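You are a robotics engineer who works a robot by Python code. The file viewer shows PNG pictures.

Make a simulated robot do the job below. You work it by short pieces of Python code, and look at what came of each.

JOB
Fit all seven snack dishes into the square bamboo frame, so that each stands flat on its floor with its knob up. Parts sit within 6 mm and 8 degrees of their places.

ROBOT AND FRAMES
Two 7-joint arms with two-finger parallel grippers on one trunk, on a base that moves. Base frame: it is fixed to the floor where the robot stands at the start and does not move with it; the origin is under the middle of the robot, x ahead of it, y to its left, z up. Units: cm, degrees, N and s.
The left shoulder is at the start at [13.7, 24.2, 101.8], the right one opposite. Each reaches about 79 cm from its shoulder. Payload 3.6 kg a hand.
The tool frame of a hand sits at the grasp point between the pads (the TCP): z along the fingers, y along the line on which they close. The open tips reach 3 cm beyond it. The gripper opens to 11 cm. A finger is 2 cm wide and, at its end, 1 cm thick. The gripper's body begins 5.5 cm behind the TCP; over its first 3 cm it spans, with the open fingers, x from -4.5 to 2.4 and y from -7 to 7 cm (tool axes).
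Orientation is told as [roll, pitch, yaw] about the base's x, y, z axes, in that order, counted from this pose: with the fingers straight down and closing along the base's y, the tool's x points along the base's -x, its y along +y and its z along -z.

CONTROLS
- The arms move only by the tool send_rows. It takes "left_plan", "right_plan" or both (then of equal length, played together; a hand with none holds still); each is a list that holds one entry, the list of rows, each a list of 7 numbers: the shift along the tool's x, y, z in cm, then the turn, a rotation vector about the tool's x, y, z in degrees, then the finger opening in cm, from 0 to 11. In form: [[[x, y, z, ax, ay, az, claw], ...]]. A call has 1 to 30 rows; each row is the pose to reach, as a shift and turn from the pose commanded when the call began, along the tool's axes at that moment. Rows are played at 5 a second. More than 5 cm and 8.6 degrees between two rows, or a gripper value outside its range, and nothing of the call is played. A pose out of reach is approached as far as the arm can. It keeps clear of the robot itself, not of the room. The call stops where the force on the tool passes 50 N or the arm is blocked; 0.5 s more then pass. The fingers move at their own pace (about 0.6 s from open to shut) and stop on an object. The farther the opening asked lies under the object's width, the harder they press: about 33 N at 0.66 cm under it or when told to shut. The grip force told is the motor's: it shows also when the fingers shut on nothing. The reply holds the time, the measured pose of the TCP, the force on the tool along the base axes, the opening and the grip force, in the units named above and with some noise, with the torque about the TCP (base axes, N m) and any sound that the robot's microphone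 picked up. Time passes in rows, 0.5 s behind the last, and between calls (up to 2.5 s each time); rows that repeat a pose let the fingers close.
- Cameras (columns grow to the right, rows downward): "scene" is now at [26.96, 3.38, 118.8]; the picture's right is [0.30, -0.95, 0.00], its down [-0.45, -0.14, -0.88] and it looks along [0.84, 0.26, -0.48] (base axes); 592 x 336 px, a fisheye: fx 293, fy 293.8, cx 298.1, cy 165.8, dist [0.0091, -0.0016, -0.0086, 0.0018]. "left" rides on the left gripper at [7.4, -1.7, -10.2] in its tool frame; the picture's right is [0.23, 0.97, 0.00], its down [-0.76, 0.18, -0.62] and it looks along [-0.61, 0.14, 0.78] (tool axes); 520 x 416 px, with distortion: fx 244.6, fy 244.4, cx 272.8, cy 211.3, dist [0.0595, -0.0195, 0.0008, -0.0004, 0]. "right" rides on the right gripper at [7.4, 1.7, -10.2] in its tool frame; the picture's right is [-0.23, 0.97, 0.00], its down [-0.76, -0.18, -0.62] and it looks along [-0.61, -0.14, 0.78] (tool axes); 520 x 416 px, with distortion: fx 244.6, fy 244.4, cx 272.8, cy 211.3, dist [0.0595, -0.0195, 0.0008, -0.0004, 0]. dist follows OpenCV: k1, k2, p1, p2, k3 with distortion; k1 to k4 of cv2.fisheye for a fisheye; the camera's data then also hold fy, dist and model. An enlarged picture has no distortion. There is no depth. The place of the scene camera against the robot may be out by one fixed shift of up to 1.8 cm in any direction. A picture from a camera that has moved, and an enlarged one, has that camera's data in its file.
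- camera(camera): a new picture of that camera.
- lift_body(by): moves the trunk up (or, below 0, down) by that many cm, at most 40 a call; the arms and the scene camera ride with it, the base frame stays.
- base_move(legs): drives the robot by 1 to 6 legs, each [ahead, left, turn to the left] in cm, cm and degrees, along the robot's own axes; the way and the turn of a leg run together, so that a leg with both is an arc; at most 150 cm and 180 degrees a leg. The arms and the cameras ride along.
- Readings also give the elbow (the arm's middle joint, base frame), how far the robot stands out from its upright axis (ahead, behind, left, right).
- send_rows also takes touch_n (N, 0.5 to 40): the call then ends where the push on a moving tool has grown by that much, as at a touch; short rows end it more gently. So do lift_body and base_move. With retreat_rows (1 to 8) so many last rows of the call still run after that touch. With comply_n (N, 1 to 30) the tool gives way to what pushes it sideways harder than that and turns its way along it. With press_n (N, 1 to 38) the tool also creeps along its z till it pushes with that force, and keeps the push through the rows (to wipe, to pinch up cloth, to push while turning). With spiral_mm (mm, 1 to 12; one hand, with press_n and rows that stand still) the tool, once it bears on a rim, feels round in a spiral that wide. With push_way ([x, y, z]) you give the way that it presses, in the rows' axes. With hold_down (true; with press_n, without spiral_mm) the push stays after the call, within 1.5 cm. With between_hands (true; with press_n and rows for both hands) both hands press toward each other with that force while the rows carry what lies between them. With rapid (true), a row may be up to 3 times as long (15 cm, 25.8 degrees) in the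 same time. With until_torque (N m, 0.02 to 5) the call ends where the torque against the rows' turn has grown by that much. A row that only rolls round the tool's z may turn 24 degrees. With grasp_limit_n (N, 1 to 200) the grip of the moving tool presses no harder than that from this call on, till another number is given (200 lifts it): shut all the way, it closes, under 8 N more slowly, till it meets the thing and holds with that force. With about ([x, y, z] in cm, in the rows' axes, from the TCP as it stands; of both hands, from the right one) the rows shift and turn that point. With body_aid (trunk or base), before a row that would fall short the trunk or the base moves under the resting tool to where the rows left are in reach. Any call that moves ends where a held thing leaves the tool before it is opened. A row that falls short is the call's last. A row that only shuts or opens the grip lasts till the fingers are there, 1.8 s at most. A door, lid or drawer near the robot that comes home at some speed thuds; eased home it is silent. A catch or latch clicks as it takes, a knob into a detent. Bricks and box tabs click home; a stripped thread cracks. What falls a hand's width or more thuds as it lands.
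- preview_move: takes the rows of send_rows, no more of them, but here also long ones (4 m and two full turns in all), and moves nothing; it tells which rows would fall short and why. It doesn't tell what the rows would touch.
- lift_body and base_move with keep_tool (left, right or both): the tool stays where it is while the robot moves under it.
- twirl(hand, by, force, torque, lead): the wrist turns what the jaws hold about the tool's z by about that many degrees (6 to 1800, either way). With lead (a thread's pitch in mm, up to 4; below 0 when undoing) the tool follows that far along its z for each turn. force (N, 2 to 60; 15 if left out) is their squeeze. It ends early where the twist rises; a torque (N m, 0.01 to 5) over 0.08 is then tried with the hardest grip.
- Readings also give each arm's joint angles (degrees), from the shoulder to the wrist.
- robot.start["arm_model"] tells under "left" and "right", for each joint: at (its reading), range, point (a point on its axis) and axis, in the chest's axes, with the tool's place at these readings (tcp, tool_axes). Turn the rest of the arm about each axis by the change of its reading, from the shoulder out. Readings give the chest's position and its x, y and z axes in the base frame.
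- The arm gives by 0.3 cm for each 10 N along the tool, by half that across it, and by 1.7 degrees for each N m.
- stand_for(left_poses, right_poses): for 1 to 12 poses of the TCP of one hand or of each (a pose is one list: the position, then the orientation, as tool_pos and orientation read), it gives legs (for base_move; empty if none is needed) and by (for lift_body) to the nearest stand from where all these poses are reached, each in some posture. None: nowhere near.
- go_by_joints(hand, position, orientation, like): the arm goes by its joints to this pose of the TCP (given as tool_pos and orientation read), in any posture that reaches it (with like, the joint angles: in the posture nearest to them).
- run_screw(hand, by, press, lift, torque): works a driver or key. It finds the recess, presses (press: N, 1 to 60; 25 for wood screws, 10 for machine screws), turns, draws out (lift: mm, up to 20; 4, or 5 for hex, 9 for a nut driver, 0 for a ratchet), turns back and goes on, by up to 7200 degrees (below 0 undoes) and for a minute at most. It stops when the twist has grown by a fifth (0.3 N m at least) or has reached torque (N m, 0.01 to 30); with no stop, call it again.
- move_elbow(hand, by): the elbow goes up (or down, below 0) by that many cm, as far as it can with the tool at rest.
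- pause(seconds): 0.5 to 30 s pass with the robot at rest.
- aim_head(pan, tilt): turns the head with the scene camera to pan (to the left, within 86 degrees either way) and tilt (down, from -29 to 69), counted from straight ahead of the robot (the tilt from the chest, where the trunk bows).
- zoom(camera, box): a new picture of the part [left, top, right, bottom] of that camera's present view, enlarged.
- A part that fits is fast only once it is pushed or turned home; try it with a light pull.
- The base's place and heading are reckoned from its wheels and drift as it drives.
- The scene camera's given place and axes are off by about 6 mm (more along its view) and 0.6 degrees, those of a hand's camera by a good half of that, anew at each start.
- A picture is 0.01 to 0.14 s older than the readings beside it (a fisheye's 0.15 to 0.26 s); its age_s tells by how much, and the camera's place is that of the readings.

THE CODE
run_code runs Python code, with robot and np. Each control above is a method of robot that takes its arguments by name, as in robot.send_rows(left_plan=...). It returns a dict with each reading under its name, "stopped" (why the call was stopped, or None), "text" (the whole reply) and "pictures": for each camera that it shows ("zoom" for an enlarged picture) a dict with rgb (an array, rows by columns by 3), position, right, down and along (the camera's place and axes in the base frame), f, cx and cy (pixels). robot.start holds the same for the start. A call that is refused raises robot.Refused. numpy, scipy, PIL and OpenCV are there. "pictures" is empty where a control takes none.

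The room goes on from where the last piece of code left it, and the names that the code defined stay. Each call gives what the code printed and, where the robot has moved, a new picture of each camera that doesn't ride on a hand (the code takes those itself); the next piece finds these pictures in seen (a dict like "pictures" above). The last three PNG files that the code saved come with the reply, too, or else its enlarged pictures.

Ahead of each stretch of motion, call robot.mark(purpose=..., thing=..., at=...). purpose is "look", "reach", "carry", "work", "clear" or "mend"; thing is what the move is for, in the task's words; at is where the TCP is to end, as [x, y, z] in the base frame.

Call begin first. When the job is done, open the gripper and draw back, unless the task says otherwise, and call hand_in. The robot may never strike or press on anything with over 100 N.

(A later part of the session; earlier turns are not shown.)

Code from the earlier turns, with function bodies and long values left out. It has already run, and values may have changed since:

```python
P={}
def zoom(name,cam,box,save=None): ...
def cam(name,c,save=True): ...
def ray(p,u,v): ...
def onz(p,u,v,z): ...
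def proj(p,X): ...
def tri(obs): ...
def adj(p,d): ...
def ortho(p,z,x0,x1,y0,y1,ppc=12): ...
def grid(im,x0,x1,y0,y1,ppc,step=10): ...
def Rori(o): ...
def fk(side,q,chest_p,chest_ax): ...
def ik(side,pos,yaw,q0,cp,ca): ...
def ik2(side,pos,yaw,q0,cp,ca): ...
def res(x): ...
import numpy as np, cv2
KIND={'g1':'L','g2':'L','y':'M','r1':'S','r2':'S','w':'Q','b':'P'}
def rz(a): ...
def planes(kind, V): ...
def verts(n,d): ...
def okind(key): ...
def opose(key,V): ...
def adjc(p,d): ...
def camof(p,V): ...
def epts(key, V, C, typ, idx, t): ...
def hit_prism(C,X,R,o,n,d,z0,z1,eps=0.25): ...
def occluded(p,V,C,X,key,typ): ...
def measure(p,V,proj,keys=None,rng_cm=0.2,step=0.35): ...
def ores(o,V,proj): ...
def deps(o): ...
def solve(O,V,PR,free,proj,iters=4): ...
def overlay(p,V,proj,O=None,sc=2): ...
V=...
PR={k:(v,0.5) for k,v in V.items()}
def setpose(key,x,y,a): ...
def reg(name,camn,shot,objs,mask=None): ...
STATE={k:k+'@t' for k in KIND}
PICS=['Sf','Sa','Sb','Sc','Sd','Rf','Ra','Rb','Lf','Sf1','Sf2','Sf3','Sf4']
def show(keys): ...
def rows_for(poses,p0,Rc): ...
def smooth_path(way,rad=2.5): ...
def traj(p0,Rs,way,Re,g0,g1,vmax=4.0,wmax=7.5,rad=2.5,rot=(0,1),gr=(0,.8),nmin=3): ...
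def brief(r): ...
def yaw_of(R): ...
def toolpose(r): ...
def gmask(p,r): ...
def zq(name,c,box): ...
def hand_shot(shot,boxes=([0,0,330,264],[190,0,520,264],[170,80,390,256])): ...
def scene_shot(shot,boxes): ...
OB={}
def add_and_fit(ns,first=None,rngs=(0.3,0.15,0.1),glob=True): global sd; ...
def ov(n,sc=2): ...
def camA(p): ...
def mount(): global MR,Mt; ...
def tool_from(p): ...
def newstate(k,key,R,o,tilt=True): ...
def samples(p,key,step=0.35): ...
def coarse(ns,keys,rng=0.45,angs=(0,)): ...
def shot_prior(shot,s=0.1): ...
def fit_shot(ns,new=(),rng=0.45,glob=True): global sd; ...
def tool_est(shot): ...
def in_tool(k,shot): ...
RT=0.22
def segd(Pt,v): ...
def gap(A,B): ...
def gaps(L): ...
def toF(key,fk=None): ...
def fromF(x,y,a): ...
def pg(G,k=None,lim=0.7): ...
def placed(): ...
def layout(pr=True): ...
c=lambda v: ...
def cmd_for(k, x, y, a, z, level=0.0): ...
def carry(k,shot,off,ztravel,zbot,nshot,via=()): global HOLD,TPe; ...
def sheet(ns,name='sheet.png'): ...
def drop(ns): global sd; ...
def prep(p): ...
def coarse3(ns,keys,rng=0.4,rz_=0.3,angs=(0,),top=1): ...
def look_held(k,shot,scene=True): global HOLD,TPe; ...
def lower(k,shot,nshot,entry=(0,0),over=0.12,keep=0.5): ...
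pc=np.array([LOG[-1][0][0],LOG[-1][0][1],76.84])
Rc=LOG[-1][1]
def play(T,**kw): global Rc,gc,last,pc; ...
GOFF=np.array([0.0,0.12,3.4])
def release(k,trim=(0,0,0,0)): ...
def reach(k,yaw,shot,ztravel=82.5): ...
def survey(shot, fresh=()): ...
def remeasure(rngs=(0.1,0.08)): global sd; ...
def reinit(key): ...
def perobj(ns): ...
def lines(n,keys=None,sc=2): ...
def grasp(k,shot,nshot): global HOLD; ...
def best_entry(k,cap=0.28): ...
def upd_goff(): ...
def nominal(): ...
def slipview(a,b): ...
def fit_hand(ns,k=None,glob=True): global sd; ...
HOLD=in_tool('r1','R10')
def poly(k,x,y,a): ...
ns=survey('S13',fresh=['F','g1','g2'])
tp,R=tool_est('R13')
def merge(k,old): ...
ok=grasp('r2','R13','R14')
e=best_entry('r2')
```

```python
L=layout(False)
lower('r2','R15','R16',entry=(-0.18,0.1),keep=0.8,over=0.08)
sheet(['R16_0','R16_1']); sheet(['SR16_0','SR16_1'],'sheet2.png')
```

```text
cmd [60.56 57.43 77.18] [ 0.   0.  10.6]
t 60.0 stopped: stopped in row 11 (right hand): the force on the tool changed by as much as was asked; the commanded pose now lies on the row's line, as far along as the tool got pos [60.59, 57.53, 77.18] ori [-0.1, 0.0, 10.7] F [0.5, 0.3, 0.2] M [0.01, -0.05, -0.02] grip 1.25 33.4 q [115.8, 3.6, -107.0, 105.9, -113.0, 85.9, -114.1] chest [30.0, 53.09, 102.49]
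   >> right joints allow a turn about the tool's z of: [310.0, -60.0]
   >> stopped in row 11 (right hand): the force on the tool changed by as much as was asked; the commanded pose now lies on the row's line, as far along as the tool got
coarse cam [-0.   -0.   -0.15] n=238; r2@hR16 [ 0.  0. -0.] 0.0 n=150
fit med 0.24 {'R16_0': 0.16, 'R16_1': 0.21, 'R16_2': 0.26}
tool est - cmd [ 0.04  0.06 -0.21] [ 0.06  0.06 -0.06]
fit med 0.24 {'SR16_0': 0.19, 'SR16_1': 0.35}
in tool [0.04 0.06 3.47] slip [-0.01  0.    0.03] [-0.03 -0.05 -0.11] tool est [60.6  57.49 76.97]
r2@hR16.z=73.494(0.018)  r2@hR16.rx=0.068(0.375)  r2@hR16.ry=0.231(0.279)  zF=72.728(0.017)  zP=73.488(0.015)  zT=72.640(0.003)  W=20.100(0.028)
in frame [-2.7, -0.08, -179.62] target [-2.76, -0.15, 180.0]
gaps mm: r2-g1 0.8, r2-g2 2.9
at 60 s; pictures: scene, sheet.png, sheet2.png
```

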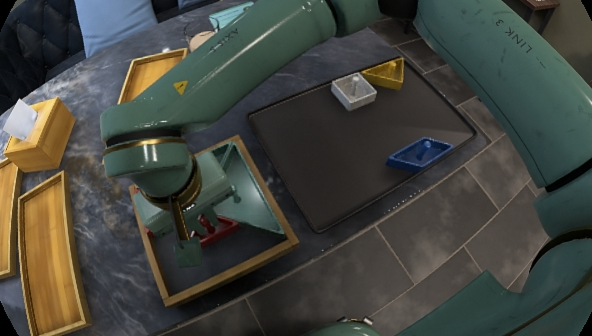

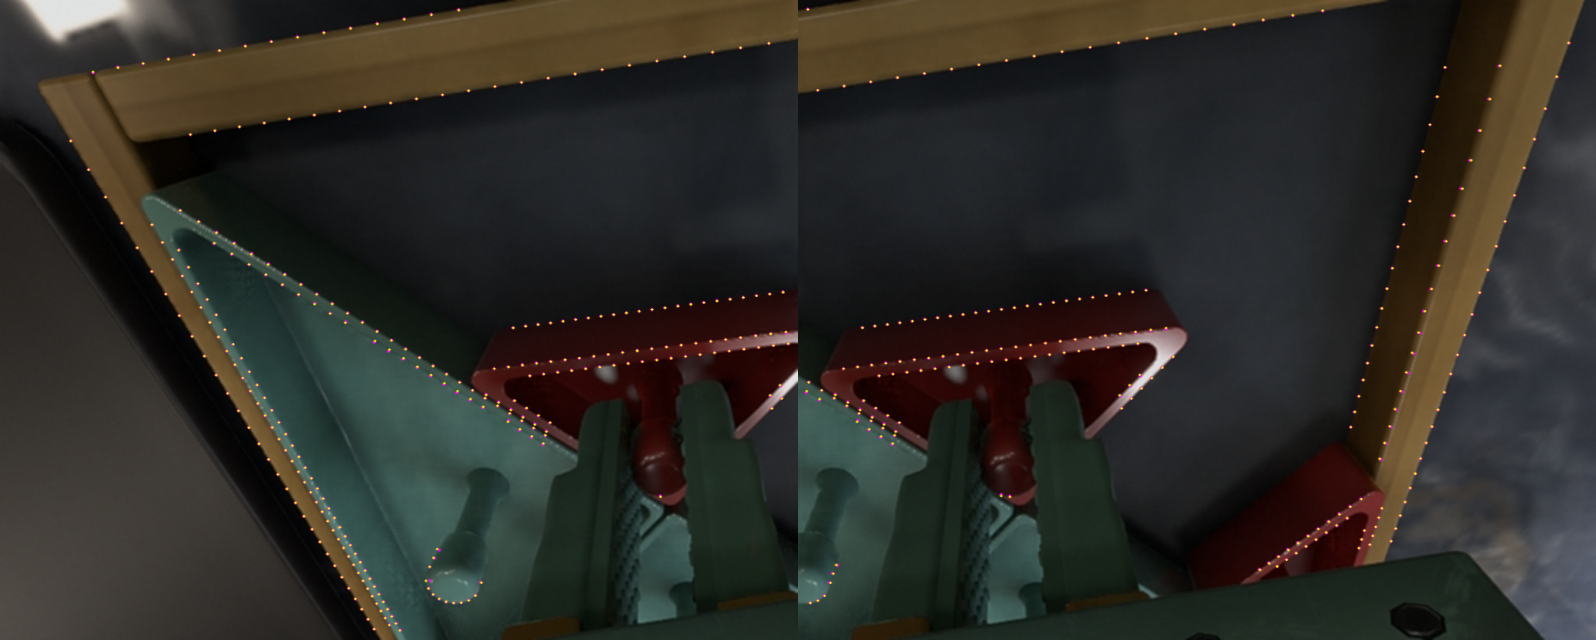

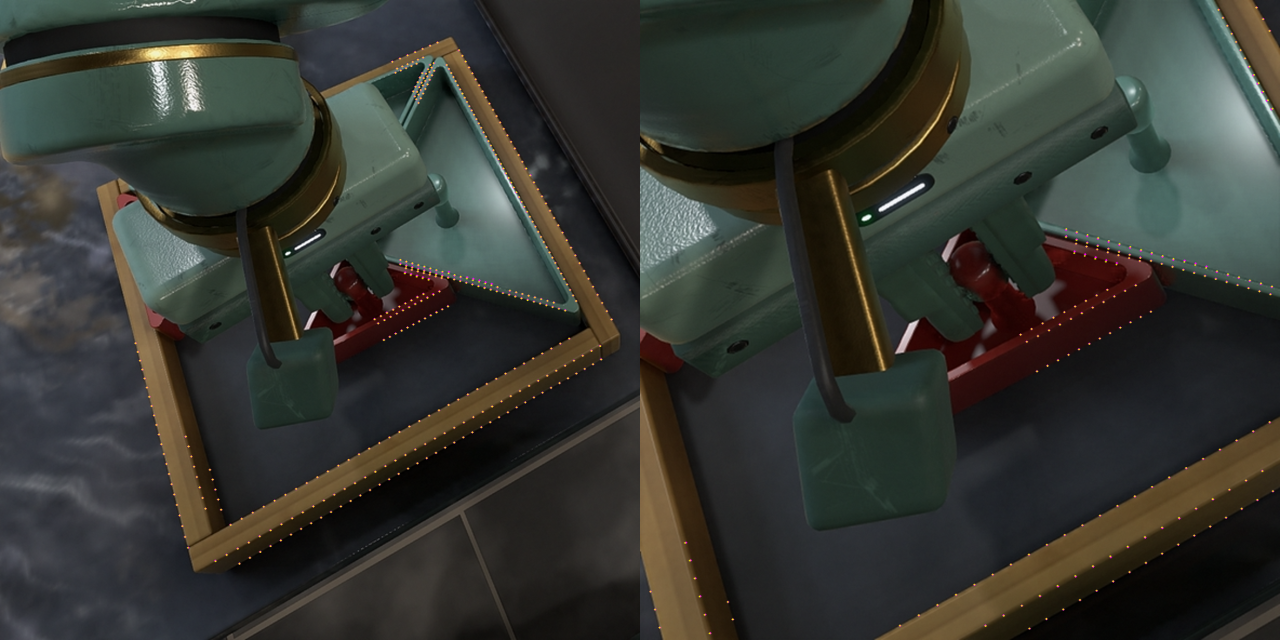

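```python
pc=np.array([pc[0],pc[1],76.97])
release('r2',(-0.07,-0.08,0,-0.3))
upd_goff()
reach('w',-50,'R17')
ns=survey('S17'); sheet([ns[0],ns[2],ns[4]]); sheet(['R17_0','R17_1'],'sheet2.png'); perobj(['R17_0','R17_1','R17_2'])
tp,R=tool_est('R17'); print('knob in tool',(R.T@(opose('w@t',V)[1]-tp)).round(2))
```

```text
cmd [60.5  57.35 76.97] [ 0.   0.  10.3]
t 60.9 stopped: None pos [60.49, 57.37, 76.91] ori [0.0, 0.1, 10.1] F [-0.5, -0.4, -0.2] M [-0.02, 0.03, 0.02] grip 3.19 0.2 q [115.8, 3.9, -107.0, 106.3, -113.0, 85.9, -113.4] chest [29.99, 53.09, 102.49]
   >> right_mean force: [-0.05, 0.13, 0.95]
   >> right joints allow a turn about the tool's z of: [310.0, -60.0]
GOFF [0.   0.06 3.4 ]
17 every row is in reach
cmd [77.2  21.91 79.34] [  0.   0. -50.]
t 64.7 stopped: None pos [77.35, 22.04, 79.38] ori [0.0, -0.1, -50.1] F [1.2, 0.2, 0.4] M [0.0, 0.03, -0.02] grip 3.47 0.1 q [121.1, 50.9, -113.7, 92.1, -109.5, 89.9, -117.3] chest [30.01, 53.08, 102.49]
   >> right joints allow a turn about the tool's z of: [310.0, -50.0]
coarse cam [-0.    0.05 -0.05] n=243
fit med 0.24 {'R17_0': 0.21, 'R17_1': 0.18, 'R17_2': 0.27}
tool est - cmd [-0.01  0.1   0.01] [ 0.04 -0.   -0.  ]
fit med 0.24 {'S17_0': 0.22, 'S17_1': 0.2, 'S17_2': 0.27, 'S17_3': 0.3, 'S17_4': 0.31}
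fit med 0.24 {'S17_0': 0.22, 'S17_1': 0.19, 'S17_2': 0.27, 'S17_3': 0.31, 'S17_4': 0.31}
{'g1': [0.16, -0.07, -0.07], 'g2': [0.09, -0.06, -0.12], 'r1': [0.13, 0.14, -0.03], 'r2': [0.12, -0.15, -360.2]}
gaps mm: g1-far 4.3, g1-right 0.6, g2-far 0.3, g2-left 6.5, g2-right 5.1, g2-g1 1.4, r1-far 4.1, r1-left -0.1, r1-g2 2.9, r2-g1 1.4, r2-g2 4.0
zP=73.492(0.014)  zF=72.731(0.017)  zT=72.640(0.003)  W=20.103(0.028)  dF=1.774(0.012)  h=2.527(0.010)
{'y@t': (0.31, 139), 'w@t': (0.18, 341), 'b@t': (0.26, 22)}
knob in tool [-0.1  -0.    6.71]
at 65 s; pictures: scene, sheet.png, sheet2.png
```

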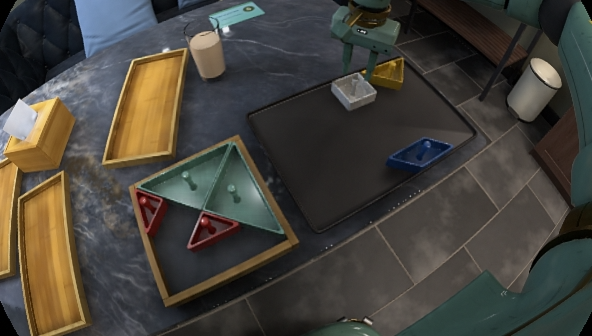

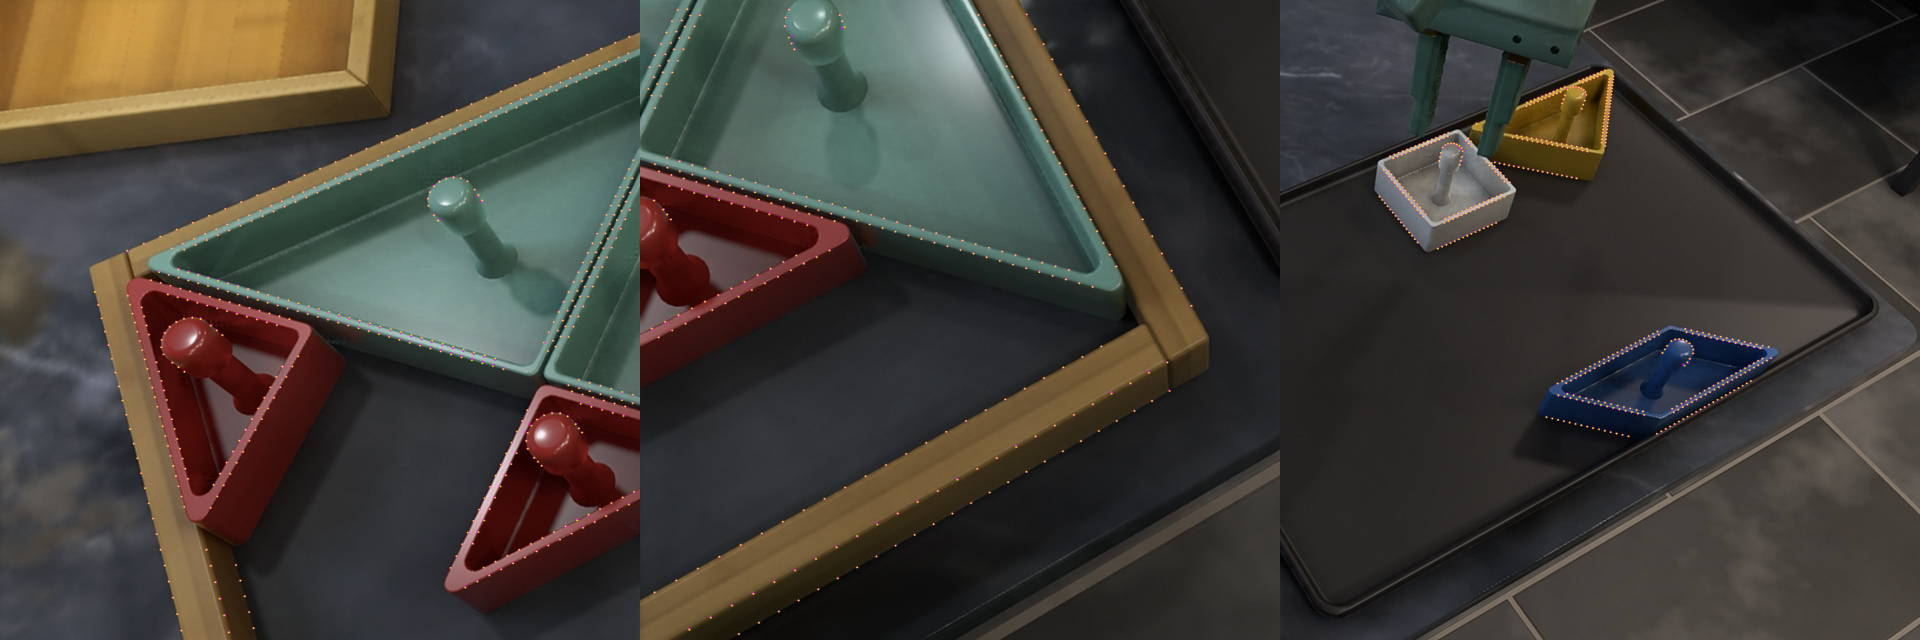

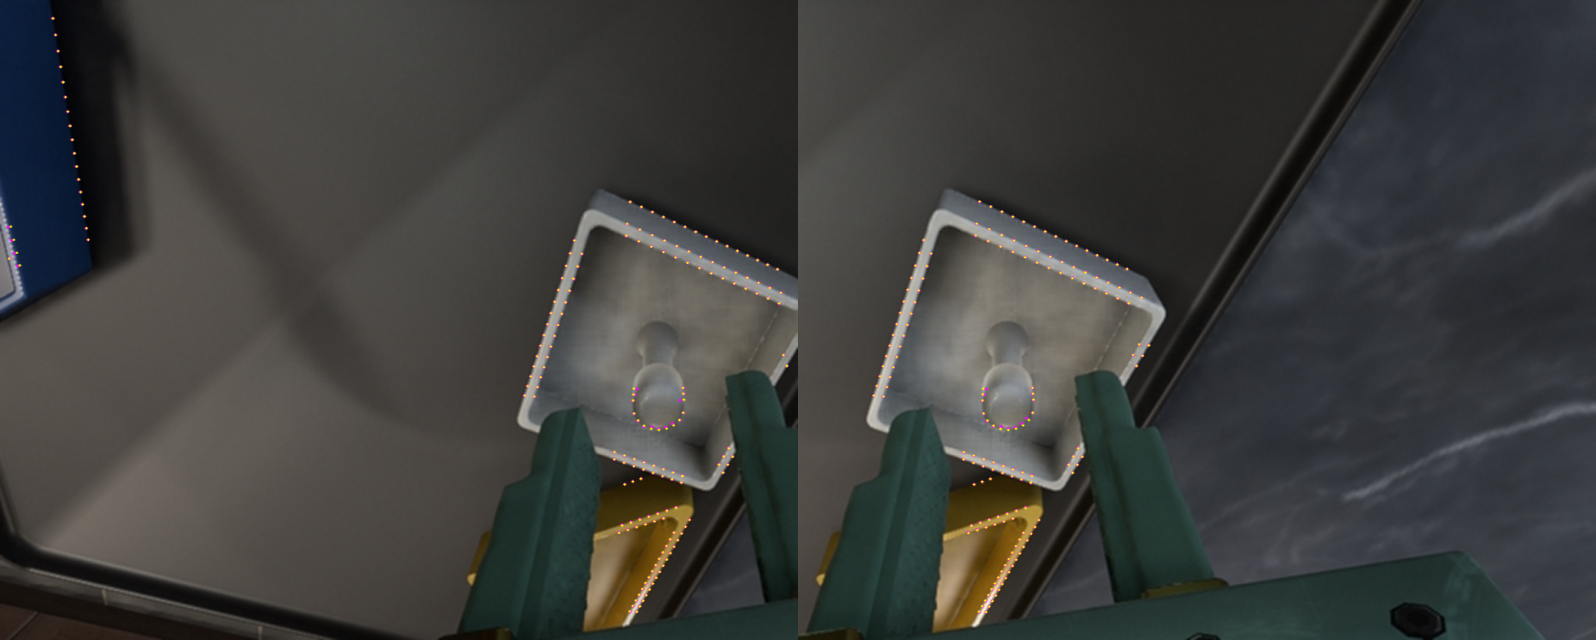

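```python
def grasp(k,shot,nshot):
    global HOLD
    tp,R=tool_est(shot); Ro,kn=opose(STATE[k],V)
    tg=kn-Rc@GOFF-0.5*(tp-pc)-[0,0,0.03]; print('shift',(tg-pc).round(2))
    T=traj(pc,Rc,[tg],Rc,gc,2.9,vmax=1.6,gr=(0,1))
    T+=[(T[-1][0],T[-1][1],2.5),(T[-1][0],T[-1][1],2.0),(T[-1][0],T[-1][1],0.0)]
    r=play(T); HOLD=(Rc.T@Ro,Rc.T@(kn-pc))
    look_held(k,nshot,scene=False)
    return r['stopped'] is None and 1.1<r['right_grip_width']<1.5
ok=grasp('w','R17','R18')
L=layout(); e=best_entry('w')
if ok:
    carry('w','R18',e,84.0,V['zP']+0.7,'R19')
    sheet(['R19_0','R19_1']); sheet(['SR19_0','SR19_1'],'sheet2.png')
```

```text
shift [ 0.01 -0.07 -3.34]
cmd [77.22 21.84 76.  ] [  0.   0. -50.]
t 66.7 stopped: None pos [77.24, 21.87, 75.93] ori [-0.2, 0.1, -50.0] F [-0.1, 0.5, 0.5] M [-0.02, 0.0, -0.04] grip 1.27 33.3 q [116.6, 50.4, -113.7, 90.9, -110.2, 85.8, -115.7] chest [30.01, 53.07, 102.49]
   >> right_mean force: [0.0, 0.03, 0.06]
   >> right joints allow a turn about the tool's z of: [310.0, -60.0]
coarse cam [ 0.  0. -0.] n=9; w@hR18 [ 0.05 -0.1  -0.  ] 0.0 n=145
fit med 0.24 {'R18_0': 0.12, 'R18_1': 0.09, 'R18_2': 0.22}
tool est - cmd [-0.04  0.06 -0.09] [-0.09  0.07  0.07]
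in tool [-0.1   0.07  3.27] slip [-0.14 -0.03 -0.09] [ 0.1  -0.01  0.09] tool est [77.18 21.9  75.91]
w@hR18.z=72.641(0.019)  w@hR18.rx=-0.085(0.250)  w@hR18.ry=0.189(0.344)  zF=72.730(0.017)  zP=73.491(0.014)  zT=72.640(0.003)  W=20.105(0.028)
{'g1': [0.16, -0.07, -0.07], 'g2': [0.09, -0.06, -0.12], 'r1': [0.13, 0.14, -0.03], 'r2': [0.12, -0.15, -360.19], 'w': [0.12, 0.0, 0.0], 'b': [0.07, -0.08, 0.0], 'y': [0.04, -0.04, 0.0]}
gaps mm: g1-far 4.3, g1-right 0.6, g2-far 0.3, g2-left 6.5, g2-right 5.1, g2-g1 1.4, r1-far 4.1, r1-left -0.1, r1-g2 2.9, r2-g1 1.4, r2-g2 4.0, w-left 2.5, w-g1 5.0, w-g2 1.9, w-r1 2.6, w-r2 2.5, b-near 2.0, b-right 4.7, b-g1 2.2, b-r2 2.0, b-w 6.8, y-near 1.7, y-left 1.7, y-w 1.9, y-b 2.1
entry (np.float64(-0.05), np.float64(0.025)) min gap mm 2.3
24 every row is in reach
cmd [62.85 62.74 80.08] [ 0.   0.  -4.4]
t 71.9 stopped: None pos [62.85, 62.79, 79.98] ori [-0.1, 0.1, -4.5] F [0.8, 0.6, -0.6] M [-0.01, 0.05, 0.0] grip 1.27 33.2 q [117.4, -4.7, -103.2, 92.0, -108.7, 90.7, -107.1] chest [30.01, 53.1, 102.49]
   >> right joints allow a turn about the tool's z of: [300.0, -60.0]
coarse cam [-0.   -0.   -0.05] n=449; w@hR19 [ 0.  0. -0.] 0.0 n=141
fit med 0.24 {'R19_0': 0.32, 'R19_1': 0.35, 'R19_2': 0.29}
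tool est - cmd [ 0.03 -0.   -0.08] [-0.17  0.24 -0.24]
fit med 0.24 {'SR19_0': 0.21, 'SR19_1': 0.23}
in tool [-0.08  0.06  3.26] slip [ 0.01 -0.01 -0.01] [-0.2   0.02 -0.1 ] tool est [62.88 62.74 80.  ]
w@hR19.z=76.733(0.016)  w@hR19.rx=-0.077(0.246)  w@hR19.ry=0.243(0.247)  zF=72.720(0.016)  zP=73.488(0.013)  zT=72.640(0.003)  W=20.108(0.027)
in frame [0.12, 4.95, 44.77] target [0.12, 5.0, 45.0]
gaps mm: w-left 3.1, w-g1 4.5, w-g2 1.6, w-r1 2.8, w-r2 2.2
at 72 s; pictures: scene, sheet.png, sheet2.png
```

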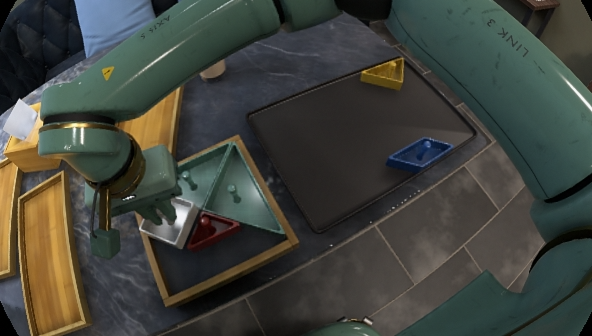

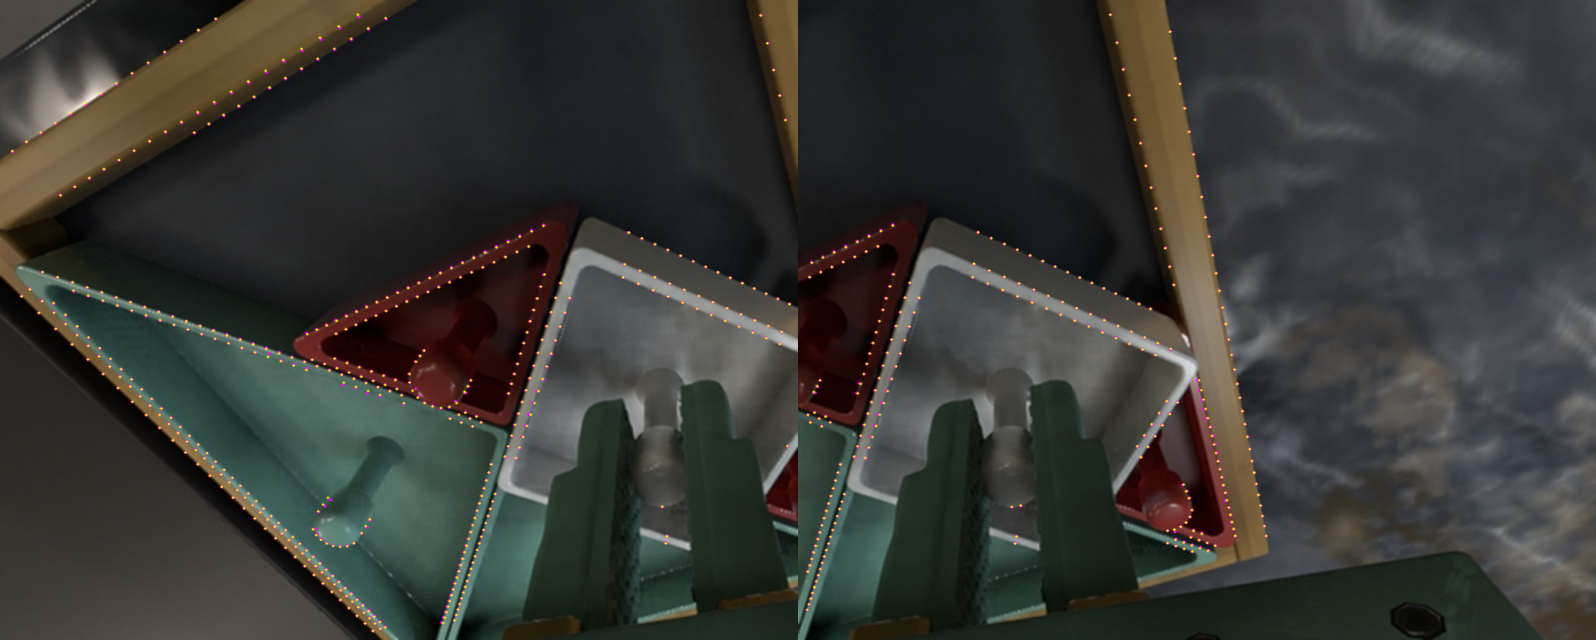

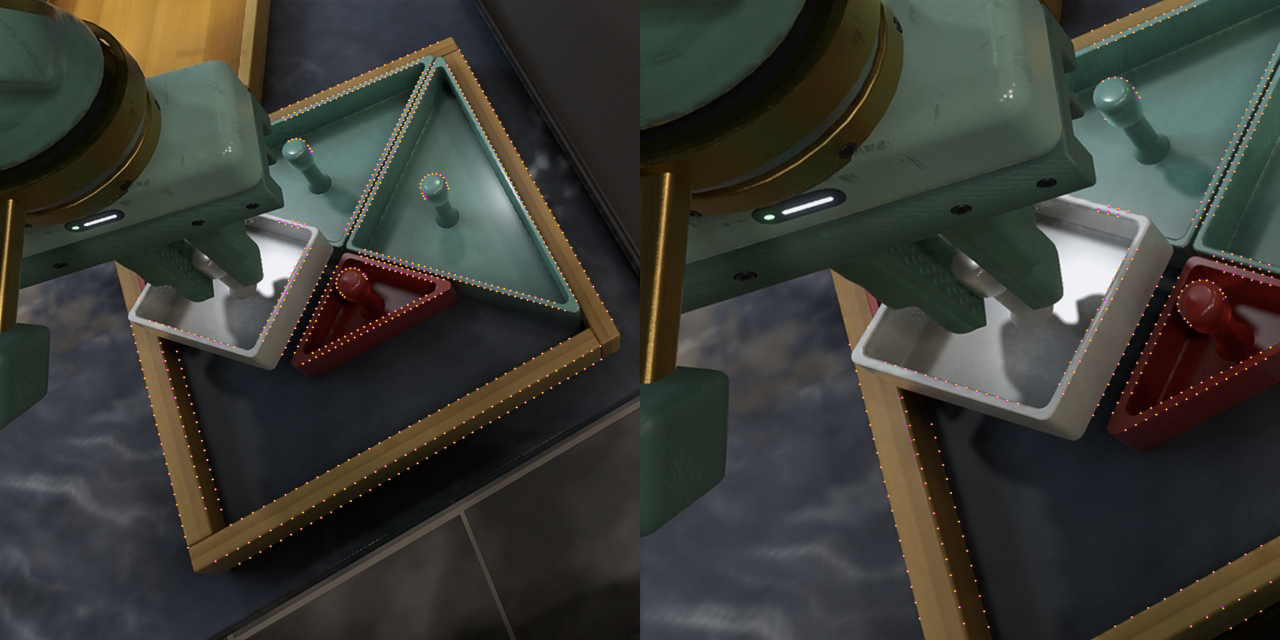

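```python
L=layout(False); L['w']=(0.16,4.94,45)
lower('w','R19','R20',entry=(-0.09,0.06),keep=0.8,over=0.08)
sheet(['R20_0','R20_1']); sheet(['SR20_0','SR20_1'],'sheet2.png')
```

```text
cmd [62.9  62.73 76.76] [ 0.   0.  -4.2]
t 74.6 stopped: None pos [62.79, 62.78, 76.71] ori [0.0, 0.0, -4.2] F [0.0, 1.4, 1.5] M [0.0, 0.06, -0.02] grip 1.27 33.3 q [114.0, -5.3, -105.9, 91.2, -111.0, 87.6, -105.8] chest [30.0, 53.1, 102.49]
   >> right joints allow a turn about the tool's z of: [300.0, -70.0]
coarse cam [-0.   -0.05  0.05] n=349; w@hR20 [ 0.  0. -0.] 0.0 n=144
fit med 0.24 {'R20_0': 0.3, 'R20_1': 0.25, 'R20_2': 0.3}
tool est - cmd [-0.02 -0.    0.03] [ 0.07  0.04 -0.06]
fit med 0.24 {'SR20_0': 0.2, 'SR20_1': 0.2}
in tool [-0.08  0.05  3.26] slip [-0.   -0.01 -0.  ] [ 0.03 -0.08  0.01] tool est [62.88 62.73 76.78]
w@hR20.z=73.522(0.016)  w@hR20.rx=0.126(0.259)  w@hR20.ry=-0.032(0.252)  zF=72.713(0.015)  zP=73.488(0.012)  zT=72.640(0.003)  W=20.113(0.026)
in frame [0.13, 4.94, 45.18] target [0.16, 4.94, 45.0]
gaps mm: w-left 3.1, w-g1 4.3, w-g2 1.2, w-r1 2.7, w-r2 2.0
at 75 s; pictures: scene, sheet.png, sheet2.png
```

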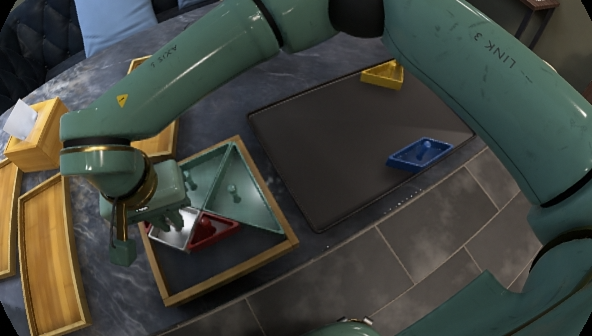

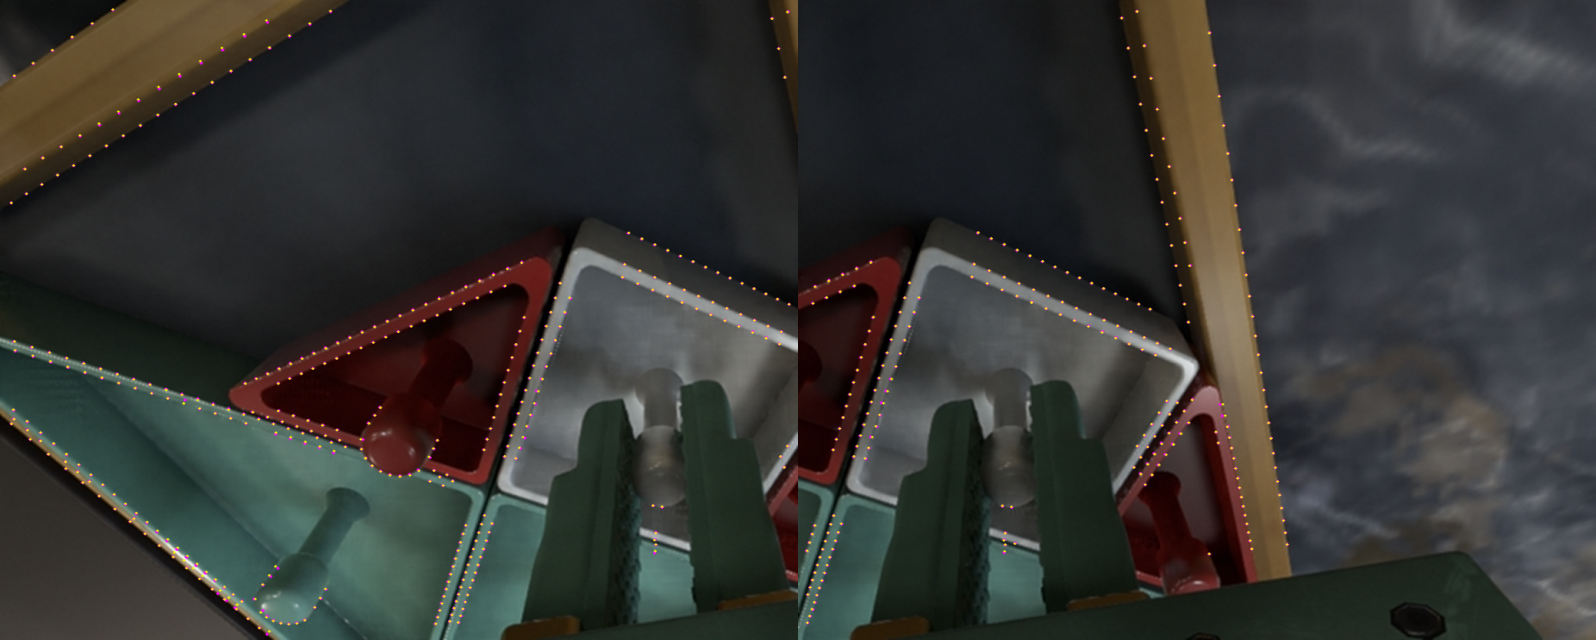

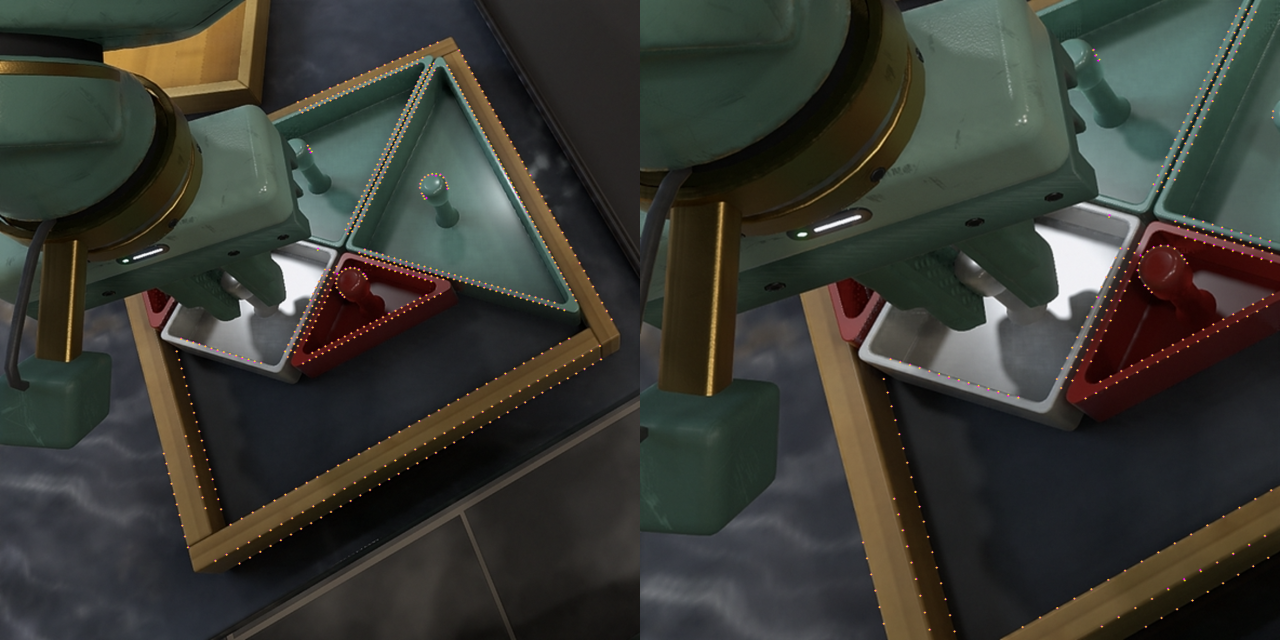

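```python
release('w')
upd_goff()
reach('b',-15,'R21')
ns=survey('S21'); sheet([ns[0],ns[3],ns[4]]); sheet(['R21_0','R21_1'],'sheet2.png'); perobj(['R21_0','R21_1','R21_2'])
tp,R=tool_est('R21'); print('knob in tool',(R.T@(opose('b@t',V)[1]-tp)).round(2))
```

```text
cmd [62.9  62.73 76.76] [ 0.   0.  -4.2]
t 75.4 stopped: None pos [62.89, 62.7, 76.76] ori [-0.1, 0.1, -4.2] F [-0.2, -0.9, -0.4] M [-0.01, -0.01, -0.04] grip 3.19 0.0 q [113.9, -5.3, -106.0, 91.2, -110.9, 87.6, -105.8] chest [30.01, 53.1, 102.49]
   >> right_mean force: [-0.27, 0.18, 0.61]
   >> right joints allow a turn about the tool's z of: [300.0, -70.0]
GOFF [0.   0.06 3.4 ]
19 every row is in reach
cmd [58.15 18.22 79.34] [  0.   0. -15.]
t 79.5 stopped: None pos [58.16, 18.28, 79.36] ori [0.0, 0.2, -14.8] F [-0.3, -0.4, -0.4] M [0.04, 0.0, 0.03] grip 3.48 0.0 q [134.7, 84.6, -124.6, 134.8, -124.8, 98.4, -144.9] chest [30.0, 53.07, 102.49]
   >> right joints allow a turn about the tool's z of: [310.0, -20.0]
coarse cam [-0.   -0.05  0.05] n=248
fit med 0.24 {'R21_0': 0.42, 'R21_1': 0.39, 'R21_2': 0.41}
tool est - cmd [ 0.02 -0.01  0.03] [0.16 0.04 0.04]
fit med 0.24 {'S21_0': 0.22, 'S21_1': 0.23, 'S21_2': 0.25, 'S21_3': 0.3, 'S21_4': 0.24}
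fit med 0.24 {'S21_0': 0.22, 'S21_1': 0.23, 'S21_2': 0.25, 'S21_3': 0.3, 'S21_4': 0.24}
{'g1': [0.15, -0.07, -0.06], 'g2': [0.09, -0.07, -0.13], 'r1': [0.12, 0.14, -0.01], 'r2': [0.12, -0.15, -360.19], 'w': [0.15, -0.09, 0.02]}
gaps mm: g1-far 4.3, g1-right 0.6, g2-far 0.3, g2-left 6.5, g2-right 5.0, g2-g1 1.3, r1-far 4.1, r1-left -0.1, r1-g2 2.9, r2-g1 1.3, r2-g2 3.9, w-left 3.4, w-g1 4.0, w-g2 1.0, w-r1 2.9, w-r2 2.0
zP=73.490(0.012)  zF=72.715(0.015)  zT=72.640(0.003)  W=20.103(0.024)  dF=1.777(0.011)  h=2.537(0.008)
{'b@t': (0.41, 462)}
knob in tool [0.03 0.04 6.73]
at 80 s; pictures: scene, sheet.png, sheet2.png
```

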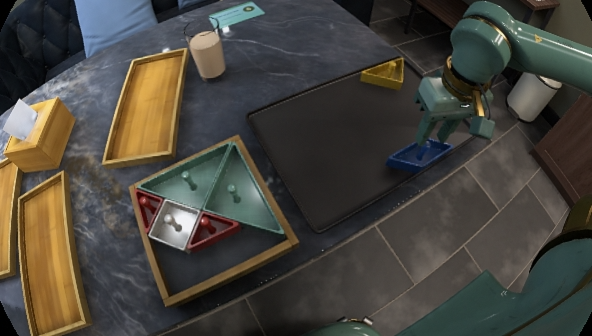

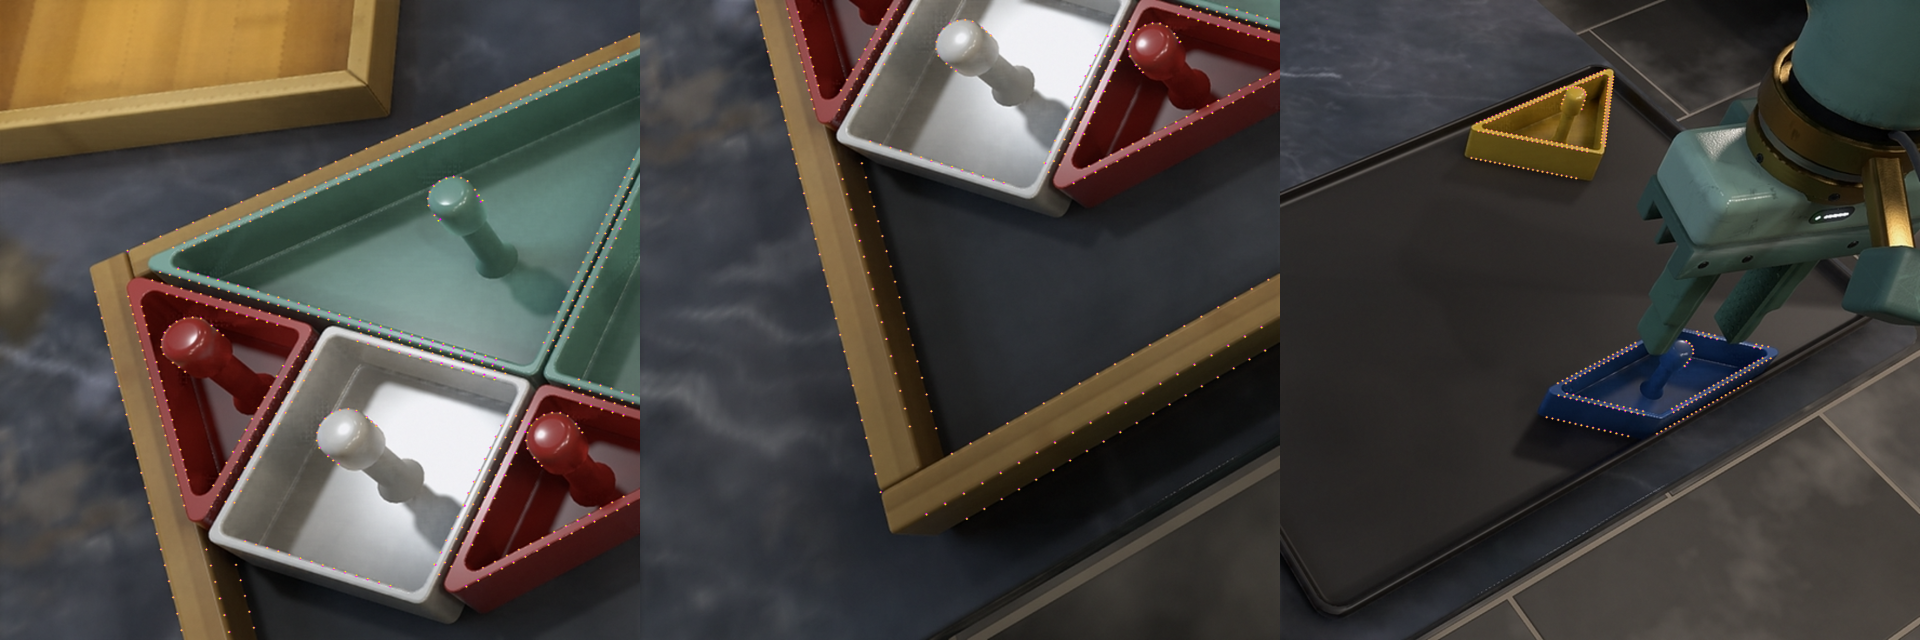

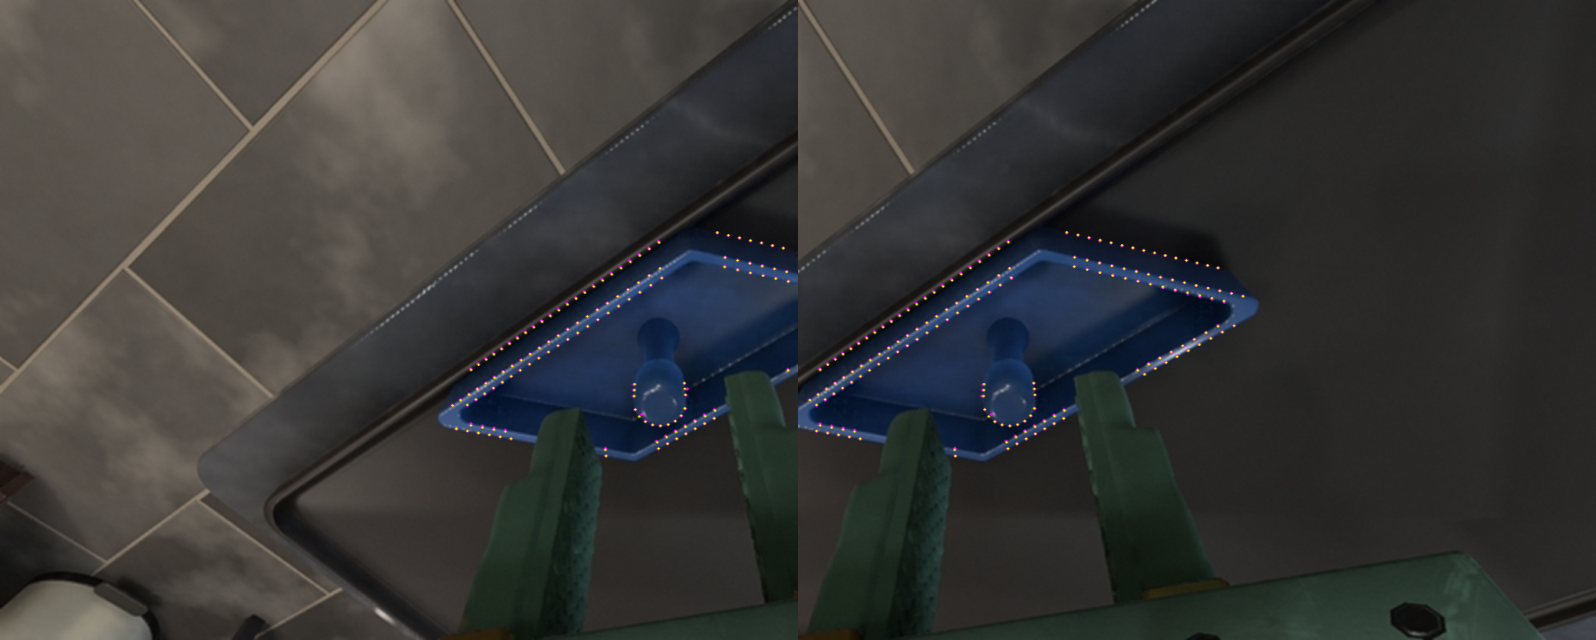

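```python
ok=grasp('b','R21','R22')
L=layout(); L['b']=(L['b'][0],L['b'][1]-0.08,0); e=best_entry('b'); e=(e[0],0.25)
if ok:
    carry('b','R22',e,82.8,V['zP']+0.7,'R23')
    sheet(['R23_0','R23_1']); sheet(['SR23_0','SR23_1'],'sheet2.png')
show(['dP1','dP2','dwP'])
```

```text
shift [-0.02  0.01 -3.34]
cmd [58.13 18.23 75.99] [  0.   0. -15.]
t 81.7 stopped: None pos [58.27, 18.15, 75.99] ori [-0.2, -0.2, -14.8] F [0.1, 0.0, 0.8] M [0.0, -0.02, 0.01] grip 1.29 33.1 q [129.1, 83.1, -126.6, 133.5, -127.3, 91.0, -140.7] chest [30.0, 53.07, 102.49]
   >> right_mean force: [-0.16, 0.05, 0.15]
   >> right joints allow a turn about the tool's z of: [310.0, -30.0]
coarse cam [-0. -0. -0.] n=0; b@hR22 [-0.1  0.  -0. ] 0.0 n=220
fit med 0.24 {'R22_0': 0.23, 'R22_1': 0.35, 'R22_2': 0.48}
tool est - cmd [ 0.04 -0.03 -0.08] [-0.13 -0.16  0.1 ]
in tool [0.1  0.05 3.27] slip [ 0.11 -0.01 -0.08] [0.08 0.57 0.17] tool est [58.17 18.2  75.92]
b@hR22.z=72.644(0.019)  b@hR22.rx=-0.099(0.288)  b@hR22.ry=0.459(0.251)  zF=72.714(0.015)  zP=73.489(0.012)  zT=72.639(0.003)  W=20.102(0.024)
{'g1': [0.15, -0.07, -0.06], 'g2': [0.09, -0.07, -0.13], 'r1': [0.12, 0.14, -0.01], 'r2': [0.12, -0.15, -360.19], 'w': [0.15, -0.09, 0.02], 'b': [0.06, -0.1, 0.0], 'y': [0.06, -0.06, 0.0]}
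gaps mm: g1-far 4.3, g1-right 0.6, g2-far 0.3, g2-left 6.5, g2-right 5.0, g2-g1 1.3, r1-far 4.1, r1-left -0.1, r1-g2 2.9, r2-g1 1.3, r2-g2 3.9, w-left 3.4, w-g1 4.0, w-g2 1.0, w-r1 2.9, w-r2 2.0, b-near 1.9, b-right 4.5, b-g1 2.0, b-r2 1.9, b-w 6.5, y-near 1.9, y-left 1.9, y-r2 6.7, y-w 2.3, y-b 1.9
entry (np.float64(0.0), np.float64(0.075)) min gap mm 1.9
20 every row is in reach
cmd [56.05 54.77 80.08] [  0.   0. -15.]
t 86.2 stopped: None pos [56.14, 54.85, 80.09] ori [0.0, 0.1, -15.0] F [0.1, -0.2, -0.5] M [0.01, 0.0, -0.02] grip 1.29 33.1 q [115.4, 8.7, -100.6, 119.1, -117.3, 93.9, -83.0] chest [30.01, 53.09, 102.49]
   >> right joints allow a turn about the tool's z of: [280.0, -90.0]
coarse cam [-0.    0.05 -0.05] n=445; b@hR23 [ 0.  0. -0.] 0.0 n=220
fit med 0.24 {'R23_0': 0.24, 'R23_1': 0.33, 'R23_2': 0.31}
tool est - cmd [ 0.03  0.04 -0.01] [ 0.08  0.23 -0.09]
fit med 0.25 {'SR23_0': 0.54, 'SR23_1': 0.76}
in tool [0.07 0.08 3.28] slip [-0.02  0.04  0.01] [ 0.07 -0.26 -0.06] tool est [56.11 54.81 80.08]
b@hR23.z=76.797(0.017)  b@hR23.rx=0.090(0.254)  b@hR23.ry=0.700(0.215)  zF=72.715(0.014)  zP=73.488(0.011)  zT=72.639(0.003)  W=20.103(0.024)
in frame [-7.41, -2.32, -0.08] target [-7.44, -2.68, 0.0]
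gaps mm: b-near 2.1, b-g1 3.9, b-r2 1.7, b-w 4.5
dP1=2.407(0.005)  dP2=3.435(0.007)  dwP=-0.011(0.004)
at 86 s; pictures: scene, sheet.png, sheet2.png
```

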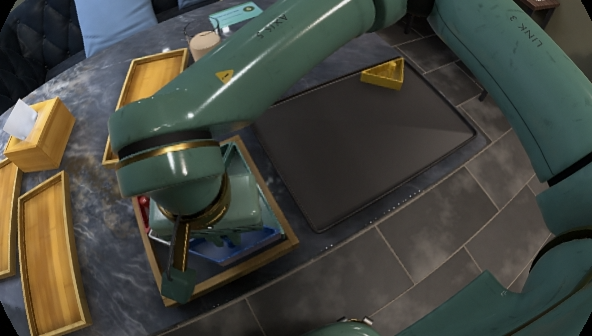

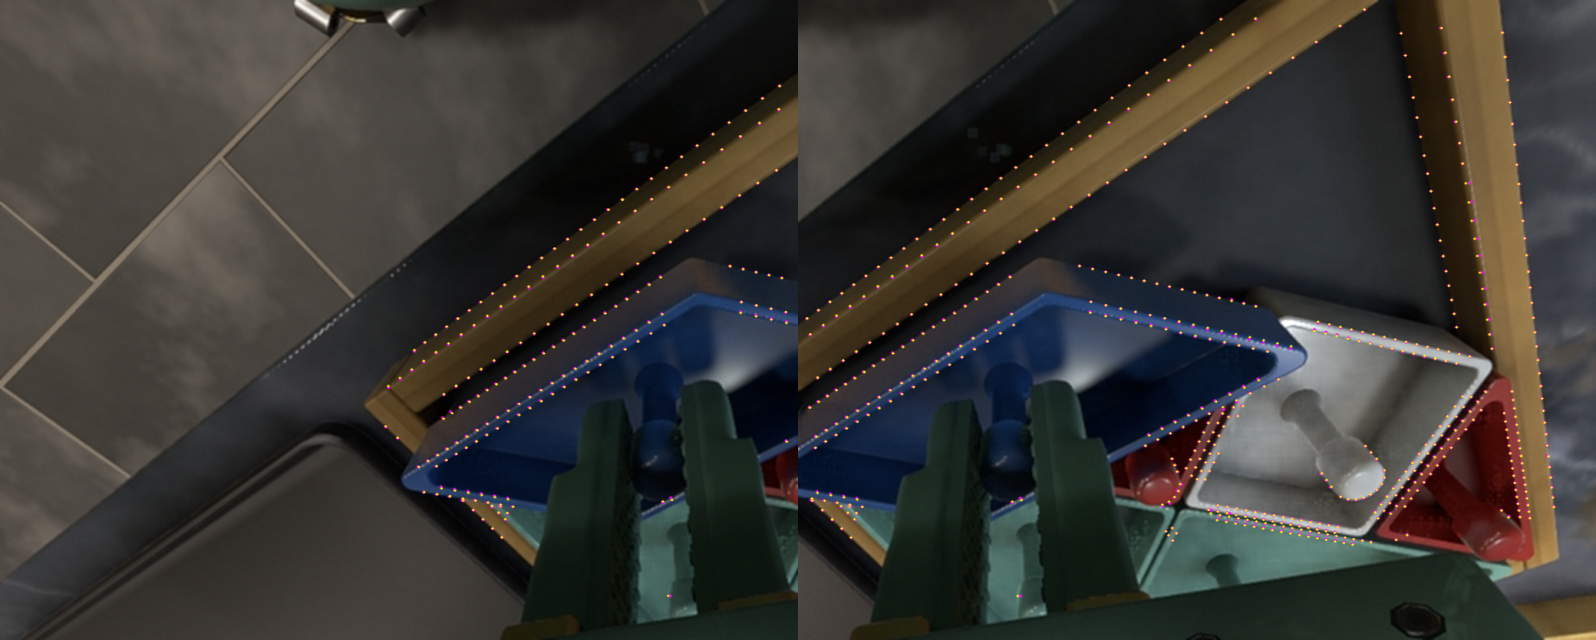

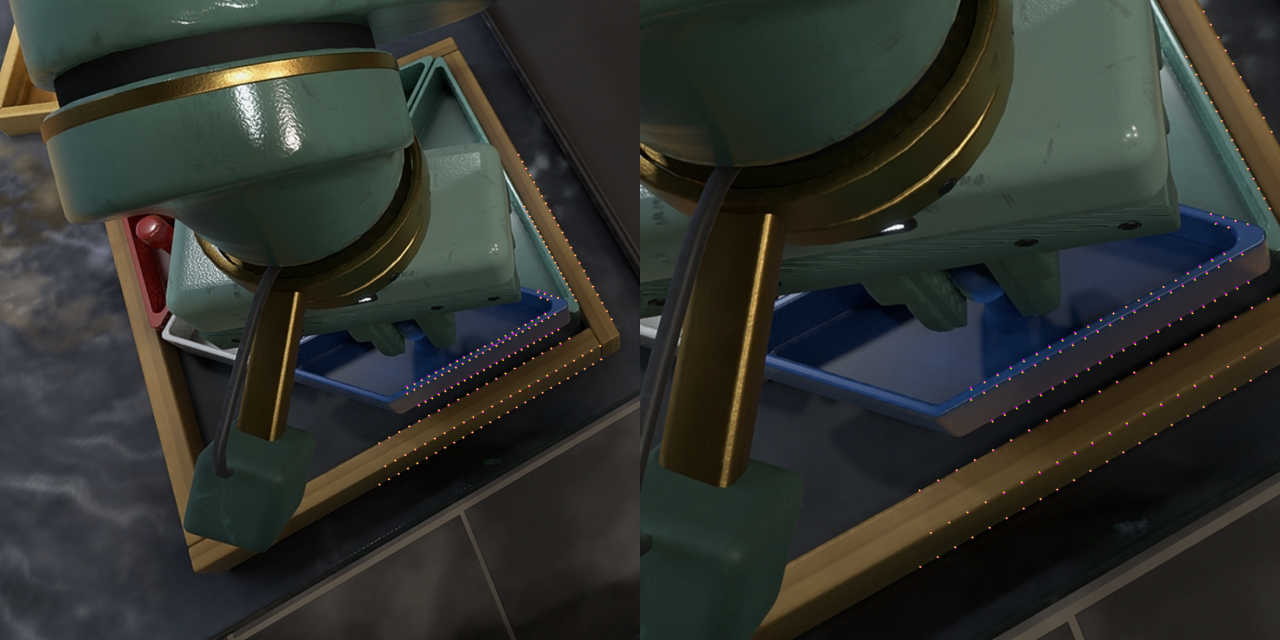

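```python
L['b']=(-7.42,-2.67,0); pg(gaps({**placed(),'b':L['b']}),'b')
lower('b','R23','R24',entry=(-0.02,0.28),keep=0.8,over=0.08)
sheet(['R24_0','R24_1']); sheet(['SR24_0','SR24_1'],'sheet2.png')
```

```text
gaps mm: b-near 2.1, b-right 3.9, b-g1 1.4, b-r2 1.8, b-w 6.9
cmd [56.08 54.42 76.69] [  0.    0.  -14.9]
t 88.6 stopped: None pos [56.11, 54.49, 76.88] ori [-0.1, 0.0, -15.0] F [-1.1, 0.1, 3.8] M [-0.11, -0.06, 0.01] grip 1.29 32.9 q [112.2, 8.6, -104.4, 118.6, -120.9, 91.1, -81.5] chest [29.97, 53.1, 102.5]
   >> right joints allow a turn about the tool's z of: [280.0, -100.0]
coarse cam [-0.   -0.05 -0.  ] n=382; b@hR24 [ 0.  0. -0.] 0.0 n=175
fit med 0.25 {'R24_0': 0.33, 'R24_1': 0.29, 'R24_2': 0.27}
tool est - cmd [0.03 0.02 0.1 ] [-0.09  0.09 -0.17]
fit med 0.25 {'SR24_0': 0.4, 'SR24_1': 0.33}
in tool [0.07 0.06 3.28] slip [-0.   -0.02 -0.  ] [-0.18  0.03 -0.06] tool est [56.11 54.44 76.79]
b@hR24.z=73.505(0.017)  b@hR24.rx=0.059(0.267)  b@hR24.ry=0.432(0.312)  zF=72.716(0.014)  zP=73.488(0.011)  zT=72.639(0.003)  W=20.107(0.023)
in frame [-7.43, -2.72, -0.07] target [-7.42, -2.67, 0.0]
gaps mm: b-near 1.9, b-right 3.4, b-g1 1.2, b-r2 1.9
at 89 s; pictures: scene, sheet.png, sheet2.png
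```

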